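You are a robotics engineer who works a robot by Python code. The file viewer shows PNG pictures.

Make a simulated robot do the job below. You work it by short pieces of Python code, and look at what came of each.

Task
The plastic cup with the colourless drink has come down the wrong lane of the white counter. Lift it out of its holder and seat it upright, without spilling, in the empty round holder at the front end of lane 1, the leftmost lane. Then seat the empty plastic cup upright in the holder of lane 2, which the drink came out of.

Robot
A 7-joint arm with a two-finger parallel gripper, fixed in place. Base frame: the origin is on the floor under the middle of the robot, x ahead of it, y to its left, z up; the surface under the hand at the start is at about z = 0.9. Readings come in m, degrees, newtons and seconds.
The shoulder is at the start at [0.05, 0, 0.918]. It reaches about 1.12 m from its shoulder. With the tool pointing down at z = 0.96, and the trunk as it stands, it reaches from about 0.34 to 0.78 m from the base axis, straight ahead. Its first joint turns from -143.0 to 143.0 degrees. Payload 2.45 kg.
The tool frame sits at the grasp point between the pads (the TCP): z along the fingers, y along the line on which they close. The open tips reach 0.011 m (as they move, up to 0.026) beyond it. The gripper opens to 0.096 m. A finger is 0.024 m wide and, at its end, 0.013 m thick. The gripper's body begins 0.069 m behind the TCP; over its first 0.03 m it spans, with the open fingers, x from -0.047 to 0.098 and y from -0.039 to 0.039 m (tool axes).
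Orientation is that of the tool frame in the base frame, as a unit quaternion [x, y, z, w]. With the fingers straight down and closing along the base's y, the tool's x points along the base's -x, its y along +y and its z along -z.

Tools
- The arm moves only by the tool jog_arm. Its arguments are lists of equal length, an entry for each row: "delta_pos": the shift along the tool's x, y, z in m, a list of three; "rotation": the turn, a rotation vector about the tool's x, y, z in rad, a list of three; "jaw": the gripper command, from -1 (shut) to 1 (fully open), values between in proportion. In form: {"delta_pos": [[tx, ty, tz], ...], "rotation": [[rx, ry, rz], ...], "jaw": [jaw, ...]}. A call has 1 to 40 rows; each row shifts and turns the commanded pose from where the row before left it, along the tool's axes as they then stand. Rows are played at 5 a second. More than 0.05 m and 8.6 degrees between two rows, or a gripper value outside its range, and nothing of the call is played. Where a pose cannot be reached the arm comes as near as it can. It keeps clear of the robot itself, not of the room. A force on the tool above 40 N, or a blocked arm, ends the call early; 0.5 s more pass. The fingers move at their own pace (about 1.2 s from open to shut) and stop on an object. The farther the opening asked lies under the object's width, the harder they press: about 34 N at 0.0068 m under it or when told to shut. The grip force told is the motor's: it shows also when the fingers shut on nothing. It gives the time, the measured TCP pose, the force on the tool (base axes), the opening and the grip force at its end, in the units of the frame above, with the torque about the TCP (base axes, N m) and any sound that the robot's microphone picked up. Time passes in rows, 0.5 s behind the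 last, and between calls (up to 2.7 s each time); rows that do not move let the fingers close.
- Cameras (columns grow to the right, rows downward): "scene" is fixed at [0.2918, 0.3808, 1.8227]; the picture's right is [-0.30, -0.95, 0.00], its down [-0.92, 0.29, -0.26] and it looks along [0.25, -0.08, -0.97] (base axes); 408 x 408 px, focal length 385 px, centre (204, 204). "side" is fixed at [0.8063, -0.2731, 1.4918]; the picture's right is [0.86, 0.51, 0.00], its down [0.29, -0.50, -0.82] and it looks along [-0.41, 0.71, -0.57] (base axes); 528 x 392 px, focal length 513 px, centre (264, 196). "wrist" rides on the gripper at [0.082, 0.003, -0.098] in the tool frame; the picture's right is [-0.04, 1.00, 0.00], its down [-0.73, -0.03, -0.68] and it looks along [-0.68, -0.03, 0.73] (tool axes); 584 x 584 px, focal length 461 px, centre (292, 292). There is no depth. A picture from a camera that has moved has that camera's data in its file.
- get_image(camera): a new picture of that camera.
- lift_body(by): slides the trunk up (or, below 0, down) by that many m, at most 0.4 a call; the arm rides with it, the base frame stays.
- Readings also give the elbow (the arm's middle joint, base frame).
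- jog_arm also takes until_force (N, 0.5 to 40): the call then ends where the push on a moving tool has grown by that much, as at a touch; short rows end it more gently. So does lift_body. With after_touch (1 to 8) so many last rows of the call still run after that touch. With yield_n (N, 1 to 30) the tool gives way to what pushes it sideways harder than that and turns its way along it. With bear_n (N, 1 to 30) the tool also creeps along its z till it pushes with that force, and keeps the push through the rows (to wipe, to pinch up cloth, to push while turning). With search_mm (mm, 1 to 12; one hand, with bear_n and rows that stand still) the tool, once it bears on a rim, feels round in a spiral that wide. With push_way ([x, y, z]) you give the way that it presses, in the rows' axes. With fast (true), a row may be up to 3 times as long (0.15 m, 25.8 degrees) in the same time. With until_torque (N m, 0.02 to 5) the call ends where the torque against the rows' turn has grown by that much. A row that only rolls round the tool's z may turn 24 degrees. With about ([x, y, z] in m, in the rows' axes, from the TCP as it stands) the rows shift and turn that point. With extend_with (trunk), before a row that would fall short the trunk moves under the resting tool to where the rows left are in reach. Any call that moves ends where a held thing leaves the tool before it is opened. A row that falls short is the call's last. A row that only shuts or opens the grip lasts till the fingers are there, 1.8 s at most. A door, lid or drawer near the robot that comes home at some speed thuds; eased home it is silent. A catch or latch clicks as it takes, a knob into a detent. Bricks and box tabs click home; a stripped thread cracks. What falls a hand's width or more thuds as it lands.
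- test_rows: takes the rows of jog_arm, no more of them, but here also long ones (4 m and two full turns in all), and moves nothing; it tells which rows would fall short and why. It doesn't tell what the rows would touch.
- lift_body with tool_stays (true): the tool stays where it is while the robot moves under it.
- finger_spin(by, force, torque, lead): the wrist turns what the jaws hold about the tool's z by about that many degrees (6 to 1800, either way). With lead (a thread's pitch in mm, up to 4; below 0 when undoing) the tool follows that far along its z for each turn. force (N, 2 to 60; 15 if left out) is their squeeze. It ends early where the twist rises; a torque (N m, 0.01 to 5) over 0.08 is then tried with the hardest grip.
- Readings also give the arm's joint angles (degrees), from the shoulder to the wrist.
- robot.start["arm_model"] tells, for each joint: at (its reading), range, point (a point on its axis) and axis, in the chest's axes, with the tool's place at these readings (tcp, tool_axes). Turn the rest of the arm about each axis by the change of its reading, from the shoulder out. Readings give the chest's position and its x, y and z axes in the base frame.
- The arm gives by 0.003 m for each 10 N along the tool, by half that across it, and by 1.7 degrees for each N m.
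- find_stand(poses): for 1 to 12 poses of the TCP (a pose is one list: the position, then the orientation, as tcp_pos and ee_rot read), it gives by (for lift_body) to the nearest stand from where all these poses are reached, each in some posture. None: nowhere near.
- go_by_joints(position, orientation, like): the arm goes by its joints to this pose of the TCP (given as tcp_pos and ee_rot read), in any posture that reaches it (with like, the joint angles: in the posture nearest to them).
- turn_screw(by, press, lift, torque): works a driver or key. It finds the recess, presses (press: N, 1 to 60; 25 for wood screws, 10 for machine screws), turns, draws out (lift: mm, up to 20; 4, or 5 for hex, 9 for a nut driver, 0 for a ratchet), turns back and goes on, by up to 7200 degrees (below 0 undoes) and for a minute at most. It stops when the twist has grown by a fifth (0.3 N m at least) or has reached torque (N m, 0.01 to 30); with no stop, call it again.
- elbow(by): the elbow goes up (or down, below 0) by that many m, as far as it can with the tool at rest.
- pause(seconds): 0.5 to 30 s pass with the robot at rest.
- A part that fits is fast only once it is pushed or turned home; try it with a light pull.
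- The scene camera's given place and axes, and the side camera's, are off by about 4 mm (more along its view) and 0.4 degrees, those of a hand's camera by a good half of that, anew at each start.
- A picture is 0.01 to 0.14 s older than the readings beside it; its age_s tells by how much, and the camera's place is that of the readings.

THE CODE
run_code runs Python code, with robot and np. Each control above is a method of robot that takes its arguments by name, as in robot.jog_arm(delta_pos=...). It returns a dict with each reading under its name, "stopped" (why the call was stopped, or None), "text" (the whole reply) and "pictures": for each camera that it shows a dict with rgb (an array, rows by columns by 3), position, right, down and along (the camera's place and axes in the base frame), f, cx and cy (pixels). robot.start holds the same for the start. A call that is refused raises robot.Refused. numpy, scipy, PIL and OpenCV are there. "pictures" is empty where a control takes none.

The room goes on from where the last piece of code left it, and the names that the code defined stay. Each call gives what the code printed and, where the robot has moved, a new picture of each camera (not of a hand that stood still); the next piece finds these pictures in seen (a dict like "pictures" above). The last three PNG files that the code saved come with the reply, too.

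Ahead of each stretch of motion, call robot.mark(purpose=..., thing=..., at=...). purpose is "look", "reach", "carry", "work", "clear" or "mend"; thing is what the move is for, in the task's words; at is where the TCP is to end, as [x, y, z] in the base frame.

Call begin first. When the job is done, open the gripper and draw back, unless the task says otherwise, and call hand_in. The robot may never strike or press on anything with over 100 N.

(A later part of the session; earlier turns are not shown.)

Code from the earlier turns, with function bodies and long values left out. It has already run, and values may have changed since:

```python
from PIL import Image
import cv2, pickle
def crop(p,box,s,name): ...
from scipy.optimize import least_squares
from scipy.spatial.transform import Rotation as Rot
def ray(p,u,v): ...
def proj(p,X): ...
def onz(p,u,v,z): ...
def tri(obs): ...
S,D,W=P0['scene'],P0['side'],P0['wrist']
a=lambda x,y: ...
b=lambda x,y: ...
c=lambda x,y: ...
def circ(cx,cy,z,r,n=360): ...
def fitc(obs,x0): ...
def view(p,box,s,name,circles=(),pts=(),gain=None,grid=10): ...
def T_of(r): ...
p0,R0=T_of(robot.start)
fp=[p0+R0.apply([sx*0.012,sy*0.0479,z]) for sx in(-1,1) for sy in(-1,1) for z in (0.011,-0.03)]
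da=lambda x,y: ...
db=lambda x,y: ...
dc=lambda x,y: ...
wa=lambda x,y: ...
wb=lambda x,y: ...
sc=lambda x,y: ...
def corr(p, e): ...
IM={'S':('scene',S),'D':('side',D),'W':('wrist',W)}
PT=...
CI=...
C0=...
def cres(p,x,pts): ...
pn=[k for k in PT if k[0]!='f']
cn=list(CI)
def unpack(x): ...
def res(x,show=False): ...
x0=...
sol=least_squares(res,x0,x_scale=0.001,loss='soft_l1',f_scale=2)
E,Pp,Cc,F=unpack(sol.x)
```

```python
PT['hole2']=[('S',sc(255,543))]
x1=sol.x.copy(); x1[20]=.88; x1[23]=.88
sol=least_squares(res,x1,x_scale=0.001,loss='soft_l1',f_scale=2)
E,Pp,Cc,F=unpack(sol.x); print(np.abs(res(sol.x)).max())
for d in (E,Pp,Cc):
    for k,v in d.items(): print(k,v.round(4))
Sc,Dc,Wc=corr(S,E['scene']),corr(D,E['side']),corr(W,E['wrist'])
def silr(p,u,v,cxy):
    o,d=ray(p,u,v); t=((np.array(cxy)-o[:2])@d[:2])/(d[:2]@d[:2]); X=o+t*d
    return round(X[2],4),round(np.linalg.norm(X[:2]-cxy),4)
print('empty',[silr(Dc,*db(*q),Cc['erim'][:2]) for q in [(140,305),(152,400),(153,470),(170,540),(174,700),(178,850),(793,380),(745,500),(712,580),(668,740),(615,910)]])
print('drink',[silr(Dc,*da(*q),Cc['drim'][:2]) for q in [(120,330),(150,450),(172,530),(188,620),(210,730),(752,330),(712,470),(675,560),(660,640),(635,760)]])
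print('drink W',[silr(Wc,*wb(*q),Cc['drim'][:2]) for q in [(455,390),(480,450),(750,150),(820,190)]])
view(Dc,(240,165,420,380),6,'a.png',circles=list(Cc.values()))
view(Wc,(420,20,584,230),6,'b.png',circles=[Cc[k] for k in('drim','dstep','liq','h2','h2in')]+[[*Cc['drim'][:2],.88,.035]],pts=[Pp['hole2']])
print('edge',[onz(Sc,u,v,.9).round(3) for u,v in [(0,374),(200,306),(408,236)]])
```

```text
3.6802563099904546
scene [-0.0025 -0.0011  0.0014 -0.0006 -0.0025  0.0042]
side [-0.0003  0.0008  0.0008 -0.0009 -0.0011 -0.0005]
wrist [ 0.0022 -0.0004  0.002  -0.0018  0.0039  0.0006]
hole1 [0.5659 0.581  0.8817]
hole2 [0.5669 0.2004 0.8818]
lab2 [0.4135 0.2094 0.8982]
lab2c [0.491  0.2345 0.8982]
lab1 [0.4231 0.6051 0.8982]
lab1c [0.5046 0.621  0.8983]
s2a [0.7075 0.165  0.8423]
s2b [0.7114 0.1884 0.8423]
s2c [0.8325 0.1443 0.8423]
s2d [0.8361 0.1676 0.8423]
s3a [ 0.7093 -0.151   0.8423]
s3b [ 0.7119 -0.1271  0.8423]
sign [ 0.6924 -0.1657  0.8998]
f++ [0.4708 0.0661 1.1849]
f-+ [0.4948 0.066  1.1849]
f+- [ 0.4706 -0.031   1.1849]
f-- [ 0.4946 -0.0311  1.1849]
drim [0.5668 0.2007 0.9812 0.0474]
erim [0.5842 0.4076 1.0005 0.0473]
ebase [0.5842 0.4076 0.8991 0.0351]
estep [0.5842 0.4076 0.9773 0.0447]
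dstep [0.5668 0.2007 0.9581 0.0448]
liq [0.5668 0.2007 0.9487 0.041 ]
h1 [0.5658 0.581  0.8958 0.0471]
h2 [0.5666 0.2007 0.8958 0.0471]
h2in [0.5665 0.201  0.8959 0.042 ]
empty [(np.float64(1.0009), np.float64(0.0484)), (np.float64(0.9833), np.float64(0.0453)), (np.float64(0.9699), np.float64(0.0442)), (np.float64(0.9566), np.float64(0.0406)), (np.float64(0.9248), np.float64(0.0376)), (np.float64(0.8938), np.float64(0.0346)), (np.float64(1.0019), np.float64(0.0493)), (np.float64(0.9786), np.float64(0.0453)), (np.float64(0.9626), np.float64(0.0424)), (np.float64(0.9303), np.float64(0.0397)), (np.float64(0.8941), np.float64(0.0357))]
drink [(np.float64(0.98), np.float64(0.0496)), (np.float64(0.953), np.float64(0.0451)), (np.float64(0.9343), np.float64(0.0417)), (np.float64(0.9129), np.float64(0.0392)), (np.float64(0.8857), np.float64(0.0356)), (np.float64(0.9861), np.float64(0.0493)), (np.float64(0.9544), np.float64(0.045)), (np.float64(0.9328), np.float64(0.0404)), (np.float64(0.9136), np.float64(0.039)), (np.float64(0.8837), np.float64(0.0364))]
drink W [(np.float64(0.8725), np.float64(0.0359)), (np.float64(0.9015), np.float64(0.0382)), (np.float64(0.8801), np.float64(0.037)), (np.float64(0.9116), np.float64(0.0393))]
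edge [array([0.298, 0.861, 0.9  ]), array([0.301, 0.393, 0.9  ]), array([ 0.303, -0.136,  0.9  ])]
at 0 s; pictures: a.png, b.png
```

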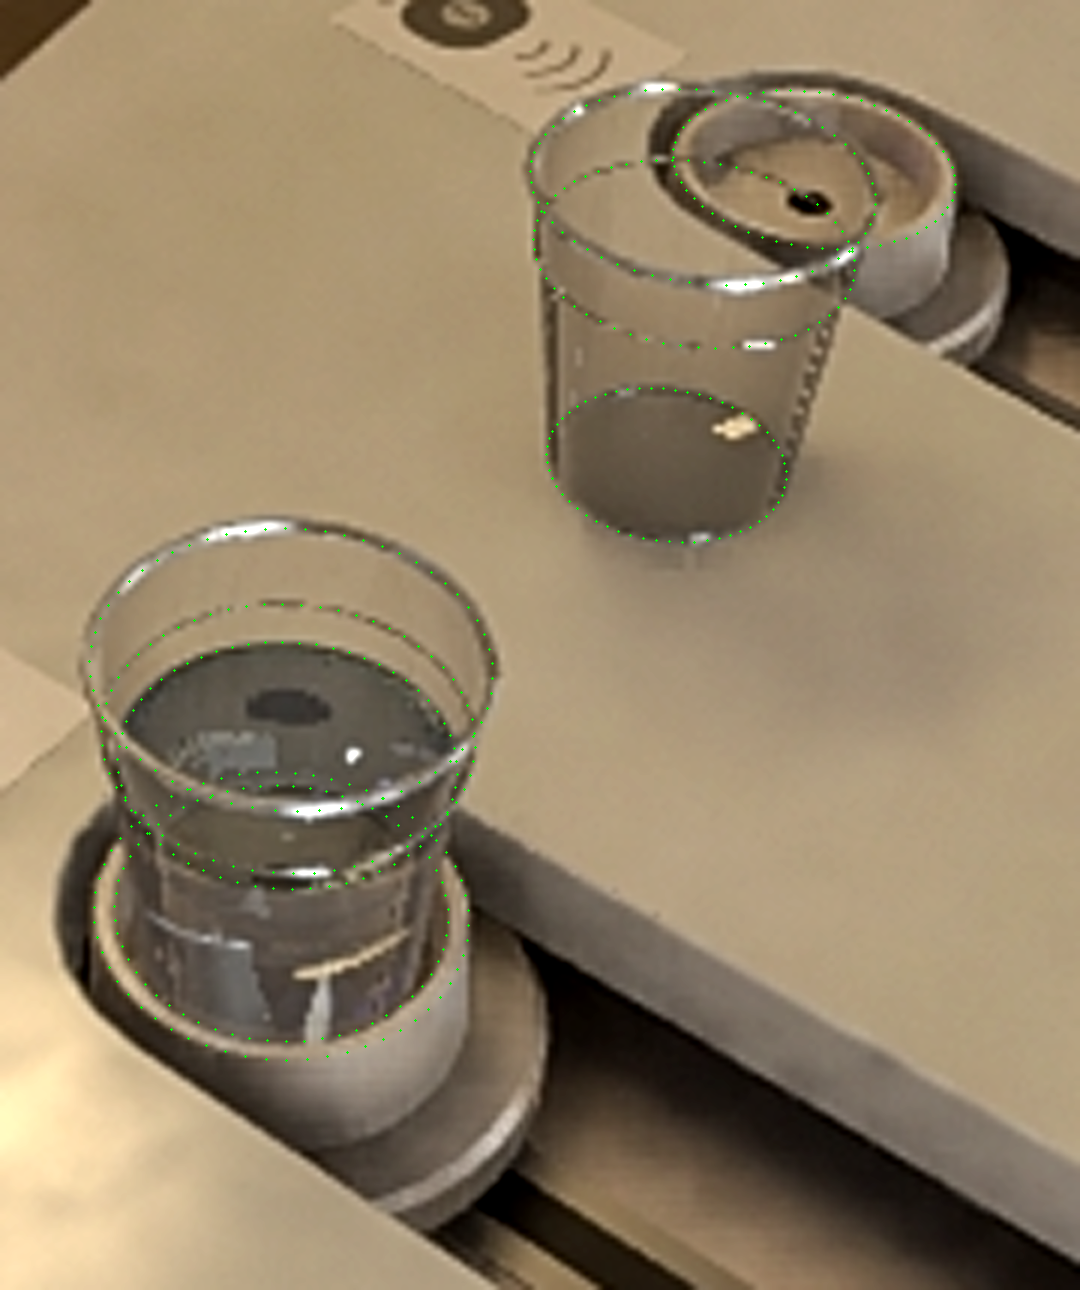

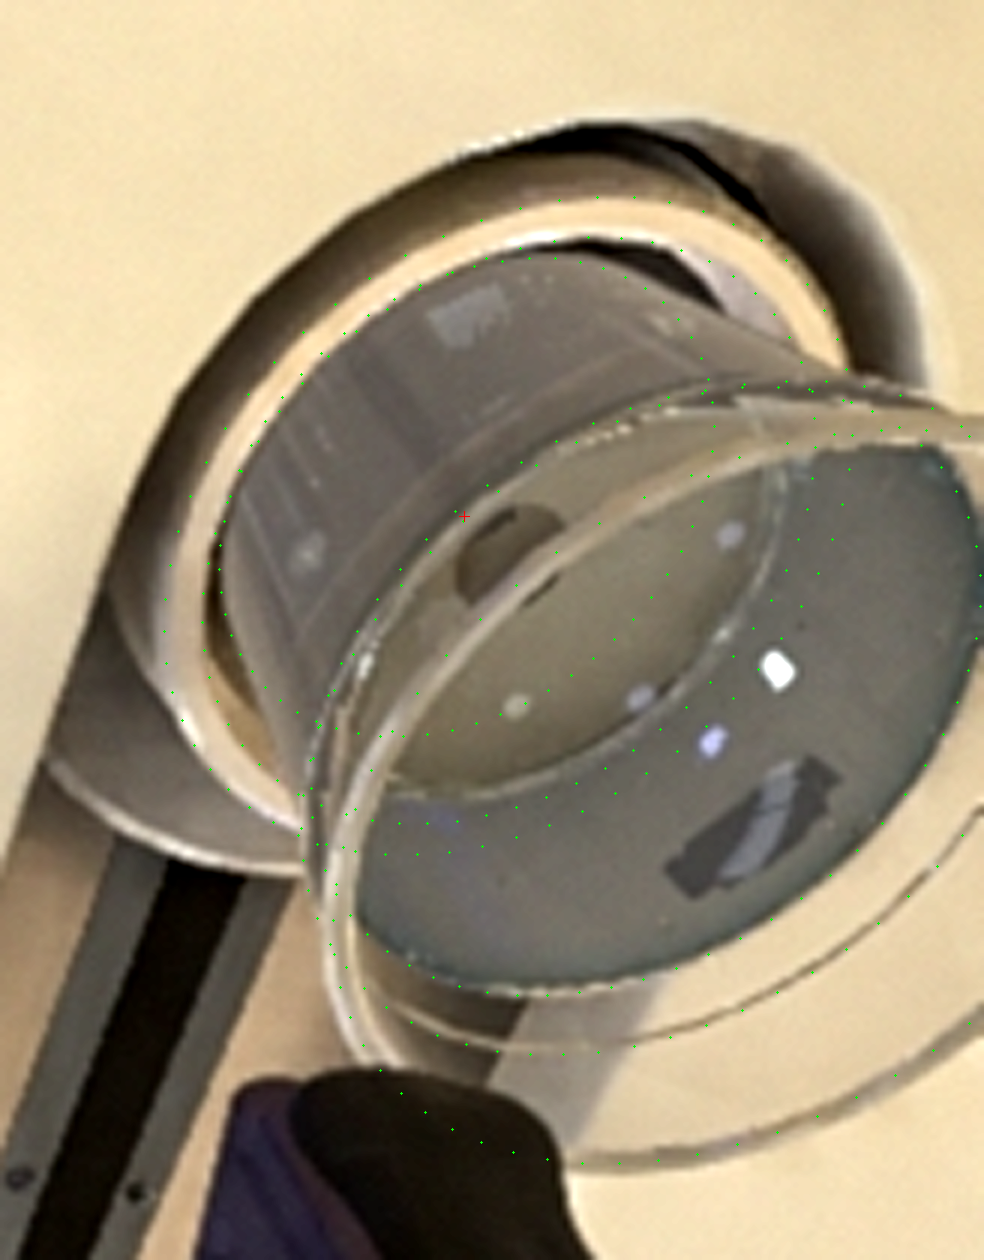

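```python
AM=robot.start['arm_model']; q_at=np.array(AM['at']); RNG=np.array(AM['range']); CH0=np.array(robot.start['chest position'])
def fk(q,dz=0,pts=False):
    R=np.eye(3);t=np.zeros(3);out=[]
    for i in range(7):
        pt=np.array(AM['point'][i]); out.append(R@pt+t+CH0+[0,0,dz])
        Ri=Rot.from_rotvec(np.array(AM['axis'][i])*np.radians(q[i]-q_at[i])).as_matrix()
        t=t+R@(pt-Ri@pt); R=R@Ri
    P=R@np.array(AM['tcp'])+t+CH0+[0,0,dz]; RR=R@np.array(AM['tool_axes']).T
    return (P,RR,np.array(out)) if pts else (P,RR)
def ori(yaw,tilt,up=True):
    y,t=np.radians([yaw,tilt]); z=np.array([np.cos(y)*np.cos(t),np.sin(y)*np.cos(t),-np.sin(t)])
    yy=np.array([np.sin(y),-np.cos(y),0])*(1 if up else -1)
    return Rot.from_matrix(np.stack([np.cross(yy,z),yy,z],1))
mid=RNG.mean(1); half=(RNG[:,1]-RNG[:,0])/2
def ik(P,R,q0,dz=0,w=0.002):
    def f(q):
        p,r=fk(q,dz); return np.concatenate([(p-P)*5,Rot.from_matrix(r@R.as_matrix().T).as_rotvec(),w*((q-mid)/half)**3])
    s=least_squares(f,np.clip(q0,RNG[:,0]+.1,RNG[:,1]-.1),bounds=(RNG[:,0],RNG[:,1]),x_scale=half,max_nfev=60)
    return s.x,np.linalg.norm(s.fun[:6])
G1=np.array([.5668,.2007,.94]);H1=np.array([.5658,.581,.94])
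rng=np.random.default_rng(0)
for yaw in (0,20,40,60):
  for nm,P in (('G',G1),('H',H1)):
    for dz in (0,-.2):
        sols=[]
        for s5,s7 in ((0,150),(0,-150),(150,0),(-150,0)):
            q0=q_at.copy(); q0[0]=-20;q0[4]=s5;q0[6]=s7;q0[5]=-15 if s5==0 else 15
            q,e=ik(P,ori(yaw,20),q0,dz)
            if e<.003: sols.append(q.round(0).astype(int).tolist())
        print(yaw,nm,dz,sols)
```

```text
0 G 0 [[-32, 19, 13, 26, 17, -19, 160], [-9, 16, -24, 26, 48, -12, -172], [-35, 19, 16, 26, 14, -19, 157], [-28, 20, -25, 37, -130, 23, 46]]
0 G -0.2 [[-22, 9, 2, 28, 38, -11, 151], [-12, 4, -31, 25, 31, 1, -146], [-29, 9, 14, 28, 32, -15, 136], [-13, 4, -33, 25, 25, 1, -136]]
0 H 0 []
0 H -0.2 []
20 G 0 [[-33, 17, 21, 26, -15, -15, 159], [-6, 17, -24, 26, 18, -15, -156], [-35, 17, 24, 26, -18, -15, 156], [-6, 17, -24, 26, 18, -15, -156]]
20 G -0.2 [[-26, 7, 23, 27, 7, -8, 130], [-14, 7, -23, 28, -6, -9, -130], [-26, 7, 23, 27, 7, -8, 130], [-14, 7, -23, 28, -6, -9, -130]]
20 H 0 [[-40, 26, -5, 8, 91, -9, 101], [-71, 27, 4, 5, -73, 14, -96], [-41, 26, -4, 9, 91, -9, 102], [-51, 26, -11, 9, -79, 15, -77]]
20 H -0.2 [[-39, 18, -6, 13, 108, -9, 88], [-48, 18, -12, 9, -50, 17, -106], [-36, 18, -9, 13, 112, -9, 87], [-61, 18, -3, 9, -61, 16, -107]]
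40 G 0 [[-33, 16, 26, 25, -50, -11, 172], [-1, 18, -23, 26, -8, -19, -151], [4, 17, -21, 37, 164, 34, 17], [0, 18, -25, 25, -7, -19, -150]]
40 G -0.2 [[-28, 4, 31, 25, -32, 1, 146], [-8, 9, -21, 28, -27, -16, -128], [-27, 4, 34, 25, -22, 2, 131], [-6, 9, -24, 28, -26, -17, -124]]
40 H 0 [[-17, 25, -17, 9, 83, -2, 109], [-79, 24, 17, 6, -43, 5, -144], [-17, 25, -17, 9, 83, -2, 109], [-25, 23, -26, 17, -131, 11, -14]]
40 H -0.2 [[-34, 16, -5, 15, 87, 0, 100], [-45, 16, -10, 12, -38, 7, -123], [-25, 15, -13, 15, 103, 1, 96], [-39, 15, -14, 23, -155, 9, 2]]
60 G 0 [[4, 19, -22, 24, -34, -22, -150], [2, 20, 13, 31, 100, 20, -11], [5, 19, -22, 24, -33, -22, -149]]
60 G -0.2 [[-1, 10, -19, 26, -47, -21, -129], [1, 11, 16, 30, 80, 14, 25], [-1, 10, -19, 26, -47, -21, -129]]
60 H 0 [[-8, 25, -20, 5, 53, 6, 134], [-29, 23, -18, 10, -42, -1, -127], [-5, 27, -21, 9, 122, 6, 58], [-4, 28, -32, 7, -121, 2, -52]]
60 H -0.2 [[-19, 16, -12, 14, 94, 9, 95], [-35, 16, -15, 14, -74, -3, -88], [-19, 16, -12, 14, 96, 9, 92], [-80, 17, 22, 12, -137, -3, -73]]
at 0 s; pictures: none, as the robot has not moved
```

```python
TILT=18
def ikl(P,R,q0,dz=0,wq=None):
    sc_=np.array([1,3,2,4,1,3,1.])
    q=q0.copy()
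    for it in range(30):
        def e(q):
            p,r=fk(q,dz); return np.concatenate([(p-P)*3,Rot.from_matrix(r@R.as_matrix().T).as_rotvec()])
        e0=e(q)
        if np.linalg.norm(e0)<1e-4: break
        J=np.stack([(e(q+np.eye(7)[i]*.01/sc_[i])-e0)/.01 for i in range(7)],1)
        dq=-J.T@np.linalg.solve(J@J.T+1e-7*np.eye(6),e0); dq*=min(1,10/np.abs(dq).max())
        q=q+dq/sc_
    return q
G1=np.array([.5668,.2007,.941]);H1=np.array([.5658,.581,.941]);E1=np.array([.5842,.4076,.960])
for yg in (0,5):
    Rg=ori(yg,TILT); zg=Rg.apply([0,0,1]); PRE=G1-0.085*zg
    qp=ikl(PRE,Rg,np.array([-35,18,10,27,15,-19,160.]))
    print(yg,'pre',PRE.round(3),qp.round(1))
    q=qp
    for P,y in ((G1,yg),(G1+[0,0,.05],yg),([.47,.29,.99],yg+10),([.44,.40,.99],22),([.48,.52,.99],28),(H1+[0,0,.05],30),(H1,30),(E1,20),(G1,yg)):
        q=ikl(np.array(P),ori(y,TILT),q); print('  ',np.round(P,3),y,q.round(0),fk(q,pts=True)[2][[3,5]].round(2).tolist())
for s in np.linspace(0,1,11):
    p,r=fk(q_at+(qp-q_at)*s); 
    body=[p+r@np.array([x,y,z]) for x in(-.047,.098) for y in(-.04,.04) for z in(-.069,-.12)]+[p+r@np.array([x,y,z]) for x in(-.012,.012) for y in(-.07,.07) for z in(-.04,.011)]
    print(round(s,1),p.round(3),r[:,2].round(2),np.min(body,0).round(3),np.max(body,0).round(3))
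print(robot.find_stand(poses=[list(P)+list(ori(y,TILT).as_quat()) for P,y in ((PRE,5),(G1,5),(H1,30),(E1,20))])['text'])
```

```text
0 pre [0.486 0.201 0.967] [-35.7  18.8  12.3  30.4  18.6 -25.5 167. ]
   [0.567 0.201 0.941] 0 [-32.  19.  11.  26.  18. -20. 163.] [[0.41, 0.13, 1.23], [0.37, 0.2, 1.01]]
   [0.567 0.201 0.991] 0 [-30.  17.  11.  27.  19. -19. 159.] [[0.4, 0.11, 1.28], [0.37, 0.2, 1.06]]
   [0.47 0.29 0.99] 10 [-44.  17.  11.  29.  22. -23. 163.] [[0.36, 0.2, 1.27], [0.27, 0.26, 1.06]]
   [0.44 0.4  0.99] 22 [-54.  17.   9.  27.  24. -19. 160.] [[0.32, 0.26, 1.28], [0.25, 0.32, 1.06]]
   [0.48 0.52 0.99] 28 [-58.  18.   8.  20.  35. -11. 146.] [[0.3, 0.29, 1.26], [0.3, 0.43, 1.06]]
   [0.566 0.581 0.991] 30 [-55.  22.   8.  12.  58.  -5. 120.] [[0.32, 0.29, 1.19], [0.39, 0.48, 1.06]]
   [0.566 0.581 0.941] 30 [-55.  24.   8.  11.  56.  -4. 123.] [[0.32, 0.29, 1.14], [0.39, 0.48, 1.01]]
   [0.584 0.408 0.96 ] 20 [-46.  19.  10.  19.  23. -11. 152.] [[0.36, 0.23, 1.24], [0.4, 0.34, 1.03]]
   [0.567 0.201 0.941] 0 [-34.  19.  14.  26.  15. -20. 160.] [[0.41, 0.12, 1.23], [0.37, 0.2, 1.01]]
5 pre [0.486 0.194 0.967] [-33.   18.8  11.7  30.9  11.9 -25.5 167.5]
   [0.567 0.201 0.941] 5 [-30.  19.  11.  26.  12. -19. 165.] [[0.41, 0.12, 1.24], [0.37, 0.18, 1.01]]
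   [0.567 0.201 0.991] 5 [-29.  16.  11.  27.  13. -18. 161.] [[0.4, 0.11, 1.28], [0.37, 0.18, 1.06]]
   [0.47 0.29 0.99] 15 [-43.  17.  10.  30.  16. -22. 165.] [[0.37, 0.2, 1.28], [0.28, 0.24, 1.06]]
   [0.44 0.4  0.99] 22 [-54.  17.   9.  27.  25. -19. 160.] [[0.31, 0.26, 1.28], [0.25, 0.32, 1.06]]
   [0.48 0.52 0.99] 28 [-58.  18.   8.  20.  35. -11. 146.] [[0.3, 0.29, 1.26], [0.3, 0.43, 1.06]]
   [0.566 0.581 0.991] 30 [-55.  22.   8.  12.  58.  -5. 120.] [[0.32, 0.29, 1.19], [0.39, 0.48, 1.06]]
   [0.566 0.581 0.941] 30 [-55.  24.   8.  11.  56.  -4. 123.] [[0.32, 0.29, 1.14], [0.39, 0.48, 1.01]]
   [0.584 0.408 0.96 ] 20 [-46.  19.  10.  19.  24. -11. 153.] [[0.36, 0.23, 1.24], [0.4, 0.34, 1.03]]
   [0.567 0.201 0.941] 5 [-32.  19.  14.  26.   9. -19. 162.] [[0.41, 0.11, 1.23], [0.37, 0.18, 1.01]]
0.0 [0.482 0.019 1.196] [-0.  0. -1.] [ 0.384 -0.051  1.185] [0.529 0.089 1.316]
0.1 [0.521 0.043 1.151] [ 0.14  0.06 -0.99] [ 0.399 -0.03   1.132] [0.566 0.114 1.279]
0.2 [0.55  0.07  1.109] [ 0.28  0.11 -0.96] [ 4.170e-01 -1.000e-03  1.079e+00] [0.598 0.15  1.241]
0.3 [0.571 0.098 1.071] [ 0.4   0.15 -0.91] [0.435 0.02  1.031] [0.63  0.189 1.202]
0.4 [0.581 0.125 1.037] [ 0.51  0.17 -0.85] [0.453 0.047 0.99 ] [0.645 0.217 1.161]
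0.5 [0.582 0.148 1.009] [ 0.61  0.18 -0.77] [0.466 0.08  0.955] [0.645 0.232 1.14 ]
0.6 [0.575 0.167 0.986] [ 0.7   0.18 -0.7 ] [0.458 0.089 0.93 ] [0.633 0.258 1.128]
0.7 [0.56 0.18 0.97] [ 0.77  0.16 -0.61] [0.431 0.1   0.917] [0.612 0.27  1.12 ]
0.8 [0.539 0.189 0.961] [ 0.84  0.13 -0.52] [0.405 0.113 0.916] [0.581 0.268 1.113]
0.9 [0.514 0.193 0.96 ] [ 0.9   0.11 -0.42] [0.38  0.119 0.928] [0.544 0.264 1.106]
1.0 [0.486 0.194 0.967] [ 0.95  0.08 -0.31] [0.355 0.12  0.944] [0.506 0.265 1.098]
by: -0.3
at 0 s; pictures: scene, wrist, side
```

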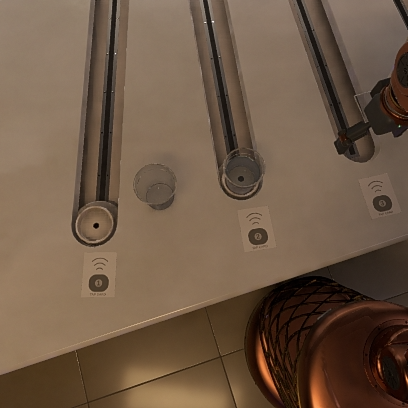

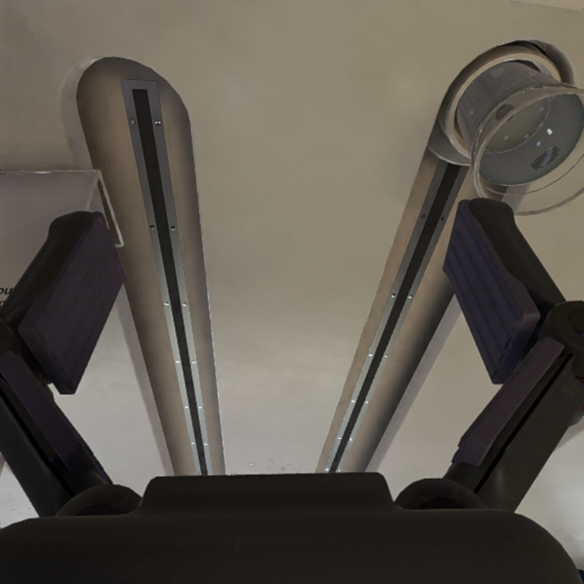

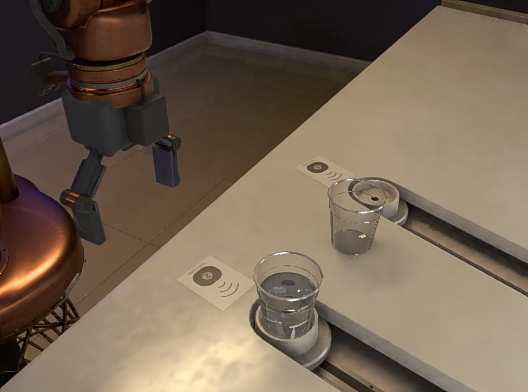

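```python
for nm,P,ys in (('PRE',None,(-10,0,10,20,35)),('G',G1,(-10,0,10,20,35)),('H',H1,(20,30,40,50)),('E',E1,(10,20,30))):
  for tl in (18,25):
    print(nm,tl,[(y,robot.find_stand(poses=[list(P if P is not None else G1-.085*ori(y,tl).apply([0,0,1]))+list(ori(y,tl).as_quat())])['text']) for y in ys])
def rows(poses,start):
    p,R=start; dp=[];dr=[]
    for P,Q in poses:
        dp.append(R.inv().apply(np.array(P)-p).tolist()); dr.append((R.inv()*Q).as_rotvec().tolist()); p,R=np.array(P),Q
    return dp,dr
def test(poses,start,jaw=1):
    dp,dr=rows(poses,start); return robot.test_rows(delta_pos=dp,rotation=dr,jaw=[jaw]*len(dp))
for yg,y0 in ((0,180),(35,-180)):
    Rg=ori(yg,TILT); PRE=G1-.085*Rg.apply([0,0,1])
    ps=[(p0+(PRE-p0)*s,ori(y0+(yg-y0)*s,90+(TILT-90)*s)) for s in np.linspace(0,1,27)[1:]]
    ps+=[(G1,Rg),(G1+[0,0,.05],Rg),([.47,.29,.99],ori(yg+10,TILT)),([.44,.40,.99],ori(yg+22,TILT)),([.48,.52,.99],ori(yg+28,TILT)),(H1+[0,0,.05],ori(yg+30,TILT)),(H1,ori(yg+30,TILT))]
    r=test(ps,(p0,R0)); print(r['text'], [k for k in r])
```

```text
PRE 18 [(-10, 'by: -0.3'), (0, 'by: -0.3'), (10, 'by: -0.3'), (20, 'by: -0.3'), (35, 'by: -0.3')]
PRE 25 [(-10, 'by: -0.2'), (0, 'by: -0.2'), (10, 'by: -0.3'), (20, 'by: -0.3'), (35, 'by: -0.2')]
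G 18 [(-10, 'by: 0.0'), (0, 'by: -0.2'), (10, 'by: -0.2'), (20, 'by: -0.3'), (35, 'by: -0.2')]
G 25 [(-10, 'by: 0.0'), (0, 'by: -0.1'), (10, 'by: -0.2'), (20, 'by: -0.2'), (35, 'by: -0.2')]
H 18 [(20, 'by: 0.0'), (30, 'by: 0.0'), (40, 'by: 0.0'), (50, 'by: 0.0')]
H 25 [(20, 'by: 0.0'), (30, 'by: 0.0'), (40, 'by: 0.0'), (50, 'by: 0.0')]
E 18 [(10, 'by: 0.0'), (20, 'by: 0.0'), (30, 'by: 0.0')]
E 25 [(10, 'by: 0.0'), (20, 'by: 0.0'), (30, 'by: 0.0')]
would fall short: row 19, 20, 21, 22, 23, 24, 25, 26, 27, 28, 29, 30, 31, 32, 33 (row 19: joint 4 at its end (1 is at the shoulder); short by 0.006 m and 4.0 degrees; another posture of the arm reaches the last pose; with extend_with the robot looks for a place from which the rows are in reach) ['stopped', 'text', 'would fall short', 'pictures']
would fall short: row 20, 21, 22, 23, 24, 25, 26, 27, 28, 29, 30, 31, 32, 33 (row 20: joint 4 at its end (1 is at the shoulder); short by 0.007 m and 6.0 degrees; another posture of the arm reaches the last pose; with extend_with the robot looks for a place from which the rows are in reach) ['stopped', 'text', 'would fall short', 'pictures']
at 0 s; pictures: scene, wrist, side
```

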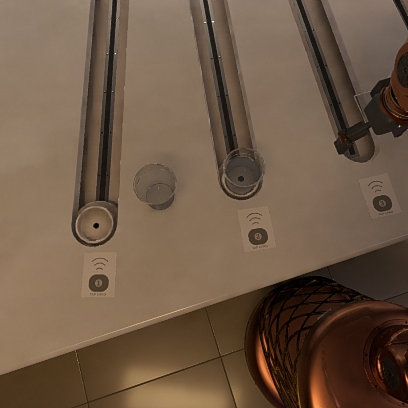

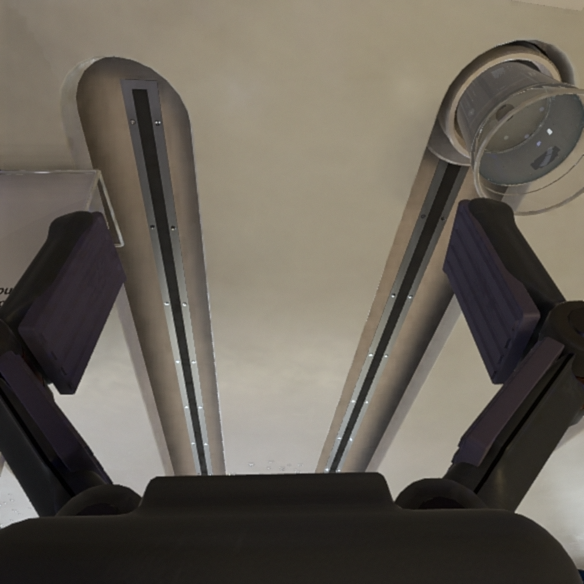

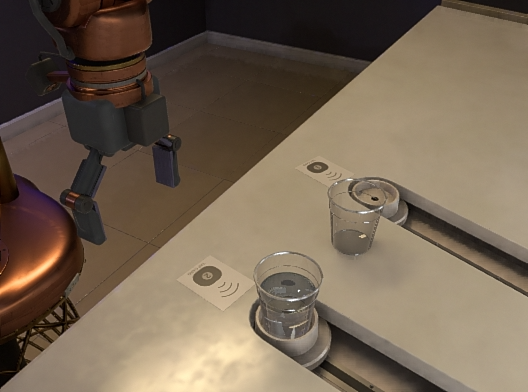

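```python
AX=[(0,0,-1),(0,1,0),(1,0,0),(0,1,0),(0,0,1),(0,1,0),(0,0,1)]; NJ=[1,3,2,4,1,3,1]
def rm(ax,a):
    x,y,z=ax;K=np.array([[0,-z,y],[z,0,-x],[-y,x,0.]]); return np.eye(3)+np.sin(a)*K+(1-np.cos(a))*K@K
LP=np.array([.0844,.0697,.0618,.06,.1516]); RT=np.eye(3)
def fk(q,dz=0,pts=False):
    l0,l,a6,a7,at=LP
    L=[[0],[l0,l,l],[l,l],[l]*4,[l],[a6,l,l],[a7]]
    R=np.eye(3);p=CH0+[.05,-.0001,-.0849+dz];out=[]
    for i in range(7):
        Ri=rm(AX[i],np.radians(q[i]))
        for d in L[i]:
            p=p+R[:,2]*d; out.append(p); R=R@Ri
    p=p+R[:,2]*at
    return (p,R@RT,np.array(out)) if pts else (p,R@RT)
p,R,o=fk(q_at,pts=True)
print((o[np.cumsum(NJ)-1]-CH0-np.array(AM['point'])).round(4),(p-CH0-AM['tcp']).round(4))
RT=R.T@np.array(AM['tool_axes']).T; print(RT.round(3)); RT=Rot.from_matrix(RT).as_matrix()
def clr(o):
    dx=np.maximum(.30-o[:,0],0); dz_=np.maximum(o[:,2]-.9,0); return np.hypot(dx,dz_)
for dz in (-.2,-.3,-.4):
  for yg,tl in ((0,18),(0,22)):
    print('dz',dz,yg,tl)
    Rg=ori(yg,tl); PRE=G1-0.085*Rg.apply([0,0,1])
    q=np.array([-35,5,10,33,15,-19,150.])
    for P,y in ((PRE,yg),(G1,yg),(G1+[0,0,.05],yg),([.47,.29,.99],yg+10),([.44,.40,.99],22),([.48,.52,.99],28),(H1+[0,0,.05],30),(H1,30),(E1,20),(G1,yg)):
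        q=ikl(np.array(P),ori(y,tl),q,dz); o=fk(q,dz,pts=True)[2]; print('  ',np.round(P,3),y,q.round(0),clr(o)[:11].min().round(3),clr(o)[11:].min().round(3))
```

```text
[[ 0.     -0.      0.    ]
 [ 0.     -0.     -0.0006]
 [ 0.0001  0.     -0.0006]
 [ 0.0001  0.     -0.0005]
 [ 0.0001  0.0001 -0.0006]
 [ 0.      0.0001 -0.0005]
 [ 0.      0.0001 -0.0005]] [ 0.      0.0001 -0.0005]
[[ 1. -0.  0.]
 [ 0.  1.  0.]
 [-0. -0.  1.]]
dz -0.2 0 18
   [0.486 0.201 0.967] 0 [-49.  -3.   8.  38.  63. -21. 136.] 0.251 0.114
   [0.567 0.201 0.941] 0 [-40.   1.   9.  35.  50. -20. 140.] 0.246 0.088
   [0.567 0.201 0.991] 0 [-41.  -0.   9.  34.  59. -18. 129.] 0.251 0.138
   [0.47 0.29 0.99] 10 [-58.  -2.   7.  35.  66. -20. 130.] 0.251 0.137
   [0.44 0.4  0.99] 22 [-67.   0.   8.  33.  62. -19. 129.] 0.251 0.137
   [0.48 0.52 0.99] 28 [-71.   6.   9.  27.  61. -16. 120.] 0.247 0.137
   [0.566 0.581 0.991] 30 [-69.  11.  11.  20.  67. -11. 106.] 0.234 0.138
   [0.566 0.581 0.941] 30 [-68.  11.  11.  22.  55. -12. 120.] 0.2 0.088
   [0.584 0.408 0.96 ] 20 [-55.   5.  13.  29.  47. -16. 126.] 0.234 0.107
   [0.567 0.201 0.941] 0 [-40.   1.  12.  36.  48. -21. 136.] 0.241 0.088
dz -0.2 0 22
   [0.488 0.201 0.973] 0 [-49.  -3.   7.  36.  70. -19. 129.] 0.251 0.13
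   [0.567 0.201 0.941] 0 [-39.   1.   8.  35.  56. -18. 134.] 0.25 0.098
   [0.567 0.201 0.991] 0 [-41.  -0.   8.  33.  66. -16. 122.] 0.251 0.148
   [0.47 0.29 0.99] 10 [-58.  -2.   6.  34.  73. -18. 124.] 0.251 0.147
   [0.44 0.4  0.99] 22 [-67.   0.   7.  32.  70. -17. 122.] 0.251 0.147
   [0.48 0.52 0.99] 28 [-70.   6.   8.  26.  71. -14. 112.] 0.247 0.147
   [0.566 0.581 0.991] 30 [-69.  11.  11.  19.  81. -11.  93.] 0.24 0.148
   [0.566 0.581 0.941] 30 [-68.  11.  10.  21.  68. -11. 109.] 0.211 0.098
   [0.584 0.408 0.96 ] 20 [-55.   5.  11.  28.  56. -14. 120.] 0.243 0.117
   [0.567 0.201 0.941] 0 [-40.   1.  11.  35.  55. -19. 131.] 0.25 0.098
dz -0.3 0 18
   [0.486 0.201 0.967] 0 [-52.  -5.   4.  34.  83. -18. 113.] 0.251 0.114
   [0.567 0.201 0.941] 0 [-42.  -1.   6.  32.  70. -16. 118.] 0.219 0.088
   [0.567 0.201 0.991] 0 [-43.  -2.   6.  30.  80. -15. 105.] 0.249 0.138
   [0.47 0.29 0.99] 10 [-60.  -4.   4.  31.  86. -17. 107.] 0.251 0.137
   [0.44 0.4  0.99] 22 [-68.  -1.   4.  29.  85. -16. 105.] 0.251 0.137
   [0.48 0.52 0.99] 28 [-70.   5.   6.  23.  86. -14.  95.] 0.24 0.137
   [0.566 0.581 0.991] 30 [-71.  10.  10.  16.  96. -11.  74.] 0.195 0.138
   [0.566 0.581 0.941] 30 [-68.  10.   9.  19.  83. -11.  91.] 0.167 0.088
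   [0.584 0.408 0.96 ] 20 [-56.   4.   9.  25.  71. -13. 104.] 0.203 0.107
   [0.567 0.201 0.941] 0 [-42.  -1.   8.  32.  68. -17. 117.] 0.216 0.088
dz -0.3 0 22
   [0.488 0.201 0.973] 0 [-51.  -5.   4.  32.  92. -17. 103.] 0.251 0.13
   [0.567 0.201 0.941] 0 [-41.  -1.   5.  31.  79. -15. 110.] 0.228 0.098
   [0.567 0.201 0.991] 0 [-43.  -2.   6.  29.  90. -15.  95.] 0.251 0.148
   [0.47 0.29 0.99] 10 [-59.  -3.   3.  30.  95. -16.  98.] 0.251 0.147
   [0.44 0.4  0.99] 22 [-67.  -1.   4.  28.  94. -15.  96.] 0.251 0.147
   [0.48 0.52 0.99] 28 [-71.   5.   6.  22.  96. -14.  85.] 0.239 0.147
   [0.566 0.581 0.991] 30 [-73.  10.  11.  15. 107. -12.  61.] 0.203 0.148
   [0.566 0.581 0.941] 30 [-70.  10.  10.  17.  96. -11.  77.] 0.175 0.098
   [0.584 0.408 0.96 ] 20 [-57.   4.  10.  24.  82. -12.  92.] 0.212 0.117
   [0.567 0.201 0.941] 0 [-42.  -1.   8.  31.  77. -16. 108.] 0.225 0.098
dz -0.4 0 18
   [0.486 0.201 0.967] 0 [-53.  -5.   2.  29. 102. -18.  87.] 0.243 0.114
   [0.567 0.201 0.941] 0 [-44.  -2.   5.  27.  92. -15.  91.] 0.187 0.088
   [0.567 0.201 0.991] 0 [-47.  -2.   6.  25. 100. -17.  78.] 0.21 0.138
   [0.47 0.29 0.99] 10 [-61.  -4.   2.  26. 105. -18.  81.] 0.25 0.137
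   [0.44 0.4  0.99] 22 [-69.  -1.   3.  24. 105. -16.  78.] 0.247 0.137
   [0.48 0.52 0.99] 28 [-73.   5.   6.  18. 108. -15.  67.] 0.203 0.137
   [0.566 0.581 0.991] 30 [-76.  11.  10.  10. 121. -15.  42.] 0.142 0.138
   [0.566 0.581 0.941] 30 [-74.  10.  11.  13. 108. -13.  57.] 0.124 0.088
   [0.584 0.408 0.96 ] 20 [-62.   3.  10.  21.  94. -14.  73.] 0.16 0.107
   [0.567 0.201 0.941] 0 [-47.  -2.   8.  27.  87. -17.  91.] 0.182 0.088
dz -0.4 0 22
   [0.488 0.201 0.973] 0 [-53.  -5.   3.  27. 108. -19.  79.] 0.248 0.13
   [0.567 0.201 0.941] 0 [-44.  -2.   6.  26. 100. -16.  82.] 0.193 0.098
   [0.567 0.201 0.991] 0 [-48.  -2.   7.  23. 106. -18.  70.] 0.216 0.148
   [0.47 0.29 0.99] 10 [-61.  -3.   3.  25. 111. -18.  74.] 0.251 0.147
   [0.44 0.4  0.99] 22 [-69.  -1.   3.  23. 112. -17.  70.] 0.249 0.147
   [0.48 0.52 0.99] 28 [-74.   5.   6.  17. 115. -17.  58.] 0.208 0.147
   [0.566 0.581 0.991] 30 [-76.  12.  10.   7. 131. -17.  32.] 0.137 0.148
   [0.566 0.581 0.941] 30 [-76.  11.  12.  11. 118. -14.  46.] 0.129 0.098
   [0.584 0.408 0.96 ] 20 [-65.   4.  12.  19. 101. -15.  63.] 0.166 0.117
   [0.567 0.201 0.941] 0 [-49.  -2.  10.  26.  93. -18.  83.] 0.186 0.098
at 0 s; pictures: none, as the robot has not moved
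```

```python
TILT=18; UP=np.array([0,0,.3])
def ease(n):
    t=np.linspace(0,1,n+1)[1:]; return t*t*(3-2*t)
def trap(n,k=3):
    v=np.minimum(1,np.minimum(np.arange(1,n+1),np.arange(n,0,-1))/(k+1)); return np.cumsum(v)/v.sum()
for yg,yh in ((0,30),(10,32),(5,30)):
    Rg=ori(yg,TILT); PRE=G1-.08*Rg.apply([0,0,1])
    rv=(R0.inv()*Rg).as_rotvec()
    for mode in ('yawtilt','slerp'):
        f=(lambda s:ori(180+(yg-180)*s,90+(TILT-90)*s)) if mode=='yawtilt' else (lambda s:R0*Rot.from_rotvec(rv*s))
        ps=[(p0+(PRE+UP-p0)*s,f(s)) for s in np.linspace(0,1,13)[1:]]
        job=[(G1,yg),(G1+[0,0,.05],yg),([.47,.29,.99],yg+7),([.44,.40,.99],20),([.48,.52,.99],27),(H1+[0,0,.05],yh),(H1,yh),(H1-.09*ori(yh,TILT).apply([0,0,1]),yh),(E1-.15*ori(20,TILT).apply([0,0,1]),20),(E1,20),(E1+[0,0,.03],20),(G1+[0,0,.05],yg),(G1,yg),(G1-.09*Rg.apply([0,0,1]),yg),([.44,.19,1.06],yg)]
        ps+=[(np.array(P)+UP,ori(y,TILT)) for P,y in job]
        print(yg,mode,np.degrees(np.linalg.norm(rv)).round(),test(ps,(p0,R0))['text'])
        q=q_at.copy(); qs=[]
        for P,R in ps: q=ikl(P,R,q); qs.append(q.round().astype(int).tolist())
        print('   ',[qs[i] for i in (2,5,8,11,12,15,18,21,24,25)])
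```

```text
0 yawtilt 180.0 would fall short: row 12, 13, 14, 15, 16, 17, 18, 19, 20, 21, 22, 23, 24, 25 (row 12: the arm would meet the robot's body; short by 0.011 m and 11.0 degrees; another posture of the arm reaches the last pose; with extend_with the robot looks for a place from which the rows are in reach)
    [[15, 7, -7, 13, 28, 40, 45], [18, 4, -5, 19, 46, 34, 79], [9, -5, -9, 30, 74, 20, 94], [-36, -5, -38, 33, 77, 7, 172], [-26, -2, -27, 31, 90, 1, 147], [-34, -5, -38, 26, 74, 9, 179], [15, 4, -40, 5, 33, 11, 225], [-7, -1, -38, 21, 92, 8, 164], [-20, -3, -40, 30, 103, 8, 152], [-37, -6, -43, 33, 85, 10, 170]]
0 slerp 180.0 every row is in reach
    [[16, 2, -5, 21, 36, 30, 22], [15, -3, -4, 28, 59, 22, 41], [-9, -7, -7, 35, 102, 9, 52], [-41, -5, -24, 33, 160, -3, 72], [-28, -1, -25, 31, 160, 0, 73], [-50, -1, -21, 28, 159, -5, 69], [-33, 10, -19, 17, 150, -6, 68], [-30, 3, -19, 24, 154, -2, 67], [-28, -1, -25, 31, 158, 0, 75], [-43, -5, -24, 33, 157, -4, 74]]
10 yawtilt 172.0 every row is in reach
    [[14, 7, -7, 13, 27, 40, 43], [17, 5, -5, 18, 44, 35, 76], [13, -3, -6, 29, 69, 22, 89], [-35, -6, -22, 35, 130, 3, 92], [-22, -3, -27, 33, 138, 6, 92], [-56, -1, -14, 29, 122, -8, 95], [-46, 10, -9, 19, 115, -6, 87], [-34, 4, -15, 25, 113, -3, 101], [-22, -3, -29, 33, 135, 7, 98], [-36, -7, -24, 35, 120, 3, 103]]
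10 slerp 172.0 every row is in reach
    [[16, 2, -5, 20, 35, 31, 22], [18, -2, -3, 27, 56, 24, 41], [3, -6, -5, 34, 89, 14, 55], [-35, -6, -20, 35, 152, 2, 66], [-24, -2, -21, 33, 154, 5, 66], [-50, -1, -21, 28, 154, -5, 73], [-35, 10, -18, 18, 146, -5, 69], [-30, 3, -19, 24, 149, -2, 72], [-24, -2, -21, 33, 152, 5, 70], [-37, -7, -20, 35, 148, 2, 70]]
5 yawtilt 176.0 every row is in reach
    [[15, 7, -7, 13, 27, 40, 44], [18, 4, -5, 19, 45, 34, 78], [11, -4, -7, 29, 71, 21, 91], [-39, -5, -21, 34, 114, -1, 109], [-23, -2, -30, 32, 124, 5, 114], [-58, -1, -11, 29, 113, -9, 100], [-51, 10, -6, 19, 108, -8, 90], [-38, 4, -11, 25, 100, -4, 108], [-32, -2, -9, 32, 64, -6, 143], [-42, -6, -16, 34, 103, -4, 115]]
5 slerp 176.0 every row is in reach
    [[16, 2, -5, 21, 35, 30, 22], [17, -2, -4, 28, 57, 23, 41], [-3, -7, -6, 34, 95, 11, 54], [-39, -5, -22, 34, 157, -1, 69], [-26, -2, -23, 32, 158, 2, 70], [-50, -1, -21, 28, 156, -5, 71], [-34, 10, -19, 17, 148, -6, 69], [-30, 3, -19, 24, 152, -2, 69], [-26, -2, -23, 32, 155, 2, 73], [-41, -6, -22, 34, 153, -1, 72]]
at 0 s; pictures: scene, wrist, side
```

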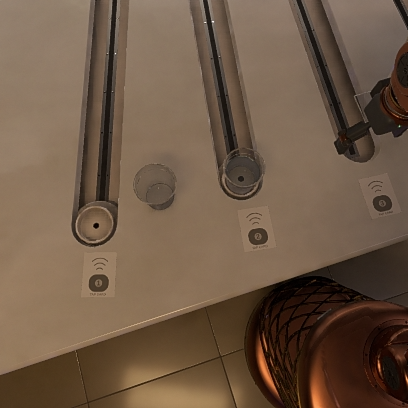

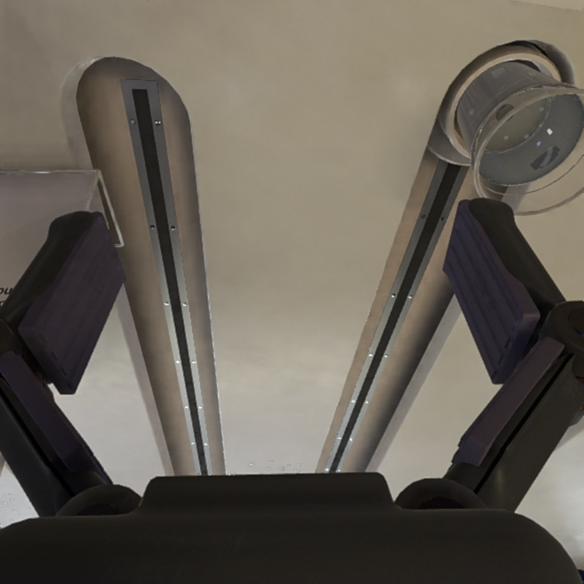

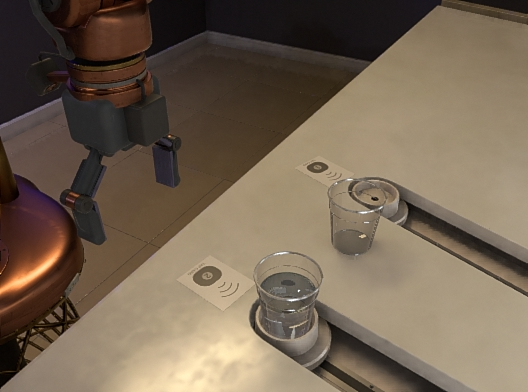

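```python
YG=3; Rg=ori(YG,TILT); PRE=G1-.08*Rg.apply([0,0,1])
qp=ikl(PRE+UP,Rg,np.array([-50,-5,4,34,83,-18,113.])); print(PRE,qp.round(1))
for s in np.linspace(0,1,11):
    p,r,o=fk(q_at+(qp-q_at)*s,pts=True)
    body=[p+r@np.array([x,y,z]) for x in(-.047,.098) for y in(-.04,.04) for z in(-.069,-.12)]+[p+r@np.array([x,y,z]) for x in(-.012,.012) for y in(-.07,.07) for z in(-.04,.011)]
    print(round(s,1),p.round(3),r[:,2].round(2),np.min(body,0).round(3),np.max(body,0).round(3))
print(o.round(3))
```

```text
[0.49081975 0.19671804 0.96572136] [-48.1  -5.4   4.9  34.   78.8 -16.5 113.1]
0.0 [0.482 0.019 1.195] [-0.  0. -1.] [ 0.384 -0.051  1.184] [0.529 0.089 1.315]
0.1 [0.516 0.084 1.204] [ 0.2   0.14 -0.97] [0.391 0.008 1.179] [0.553 0.156 1.336]
0.2 [0.54  0.148 1.226] [ 0.37  0.29 -0.88] [0.398 0.06  1.185] [0.573 0.217 1.359]
0.3 [0.555 0.202 1.255] [ 0.51  0.42 -0.75] [0.403 0.096 1.2  ] [0.595 0.261 1.38 ]
0.4 [0.561 0.241 1.286] [ 0.63  0.5  -0.6 ] [0.406 0.129 1.223] [0.607 0.298 1.392]
0.5 [0.562 0.265 1.314] [ 0.72  0.52 -0.46] [0.408 0.159 1.245] [0.611 0.315 1.424]
0.6 [0.558 0.273 1.33 ] [ 0.8   0.5  -0.34] [0.412 0.163 1.264] [0.607 0.33  1.451]
0.7 [0.55  0.267 1.334] [ 0.86  0.42 -0.27] [0.416 0.161 1.277] [0.595 0.329 1.462]
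0.8 [0.537 0.252 1.322] [ 0.91  0.32 -0.25] [0.408 0.158 1.279] [0.576 0.318 1.454]
0.9 [0.518 0.227 1.298] [ 0.94  0.19 -0.27] [0.384 0.15  1.264] [0.548 0.299 1.43 ]
1.0 [0.491 0.197 1.266] [ 0.95  0.05 -0.31] [0.36  0.125 1.242] [0.509 0.267 1.396]
[[ 4.900e-02  1.000e-03  9.190e-01]
 [ 4.900e-02  1.000e-03  1.004e+00]
 [ 4.500e-02 -4.000e-03  1.073e+00]
 [ 3.600e-02 -1.300e-02  1.142e+00]
 [ 2.300e-02 -2.800e-02  1.208e+00]
 [ 1.400e-02 -4.600e-02  1.275e+00]
 [ 1.000e-02 -6.900e-02  1.341e+00]
 [ 3.200e-02 -5.900e-02  1.407e+00]
 [ 7.200e-02 -2.100e-02  1.450e+00]
 [ 1.160e-01  3.200e-02  1.455e+00]
 [ 1.500e-01  8.200e-02  1.421e+00]
 [ 1.810e-01  1.270e-01  1.391e+00]
 [ 2.300e-01  1.650e-01  1.359e+00]
 [ 2.900e-01  1.860e-01  1.331e+00]
 [ 3.470e-01  1.890e-01  1.313e+00]]
at 0 s; pictures: none, as the robot has not moved
```

```python
def show(r):
    print(r['text'] if len(r['text'])<1200 else r['text'][:1200]); print('stopped:',r['stopped'])
robot.mark(purpose='reach',thing='plastic cup with the colourless drink',at=(PRE+UP).tolist())
r=robot.go_by_joints(position=(PRE+UP).tolist(),orientation=Rg.as_quat().tolist(),like=qp.tolist()); show(r)
```

```text
t: 5.1
tcp_pos: [0.4905, 0.1986, 1.2652]
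ee_rot: [0.809, 0.02, 0.587, -0.016]
contact_force: [0.4, -0.1, 0.3]
wrist_torque: [-0.01, -0.01, -0.01]
finger_gap: 0.0958
gripper_force: 0.1
joint angles: [-49.1, -5.5, 7.3, 34.0, 76.8, -18.0, 112.0]
elbow: [0.1277, 0.0202, 1.4541]
trunk travel left (down, up): [-0.578, 0.062]
chest position: [-0.0008, 0.0004, 1.0046]
chest axes: [[1.0, 0.0, 0.0], [0.0, 1.0, -0.0002], [0.0, 0.0002, 1.0]]
stopped: None
at 5 s; pictures: scene, wrist, side
```

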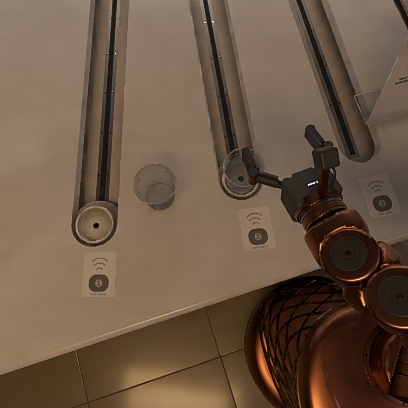

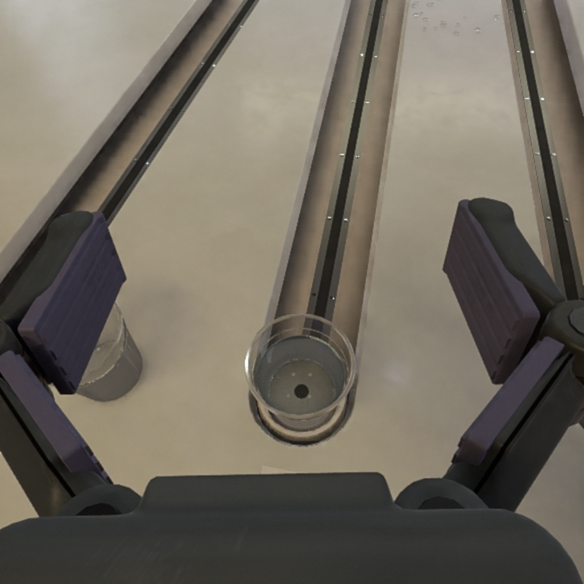

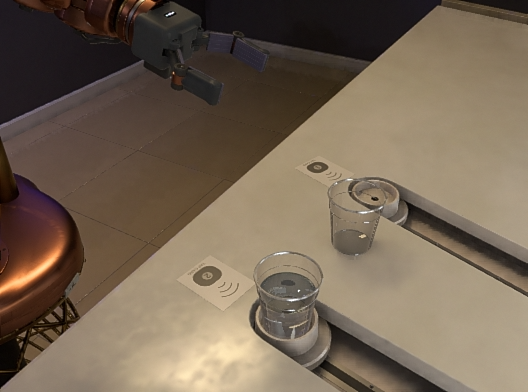

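```python
P1=dict(seen); r1=r
W1=corr(seen['wrist'],E['wrist'])
view(W1,(60,280,380,460),4,'a.png',circles=[Cc[k] for k in('drim','liq','h2','erim','ebase')],pts=[Pp['hole2'],Pp['s2a'],Pp['s2b']])
p,R=T_of(r)
view(corr(seen['side'],E['side']),(40,0,290,120),5,'b.png',pts=[p+R.apply([x,y,z]) for x in(-.047,) for y in(-.039,.039) for z in(-.069,-.099)]+[p+R.apply([x,y,.011]) for x in(-.012,.012) for y in(-.048,.048)])
yg,yh=YG,30
job=[(G1,yg),(G1+[0,0,.05],yg),([.47,.29,.99],yg+7),([.44,.40,.99],20),([.48,.52,.99],27),(H1+[0,0,.05],yh),(H1,yh),(H1-.09*ori(yh,TILT).apply([0,0,1]),yh),(E1-.15*ori(20,TILT).apply([0,0,1]),20),(E1,20),(E1+[0,0,.03],20),(G1+[0,0,.05],yg),(G1,yg),(G1-.09*Rg.apply([0,0,1]),yg),([.44,.19,1.06],yg)]
print(test([(np.array(P)+UP,ori(y,TILT)) for P,y in job],T_of(r))['text'])
```

```text
every row is in reach
at 5 s; pictures: scene, wrist, side, a.png, b.png
```

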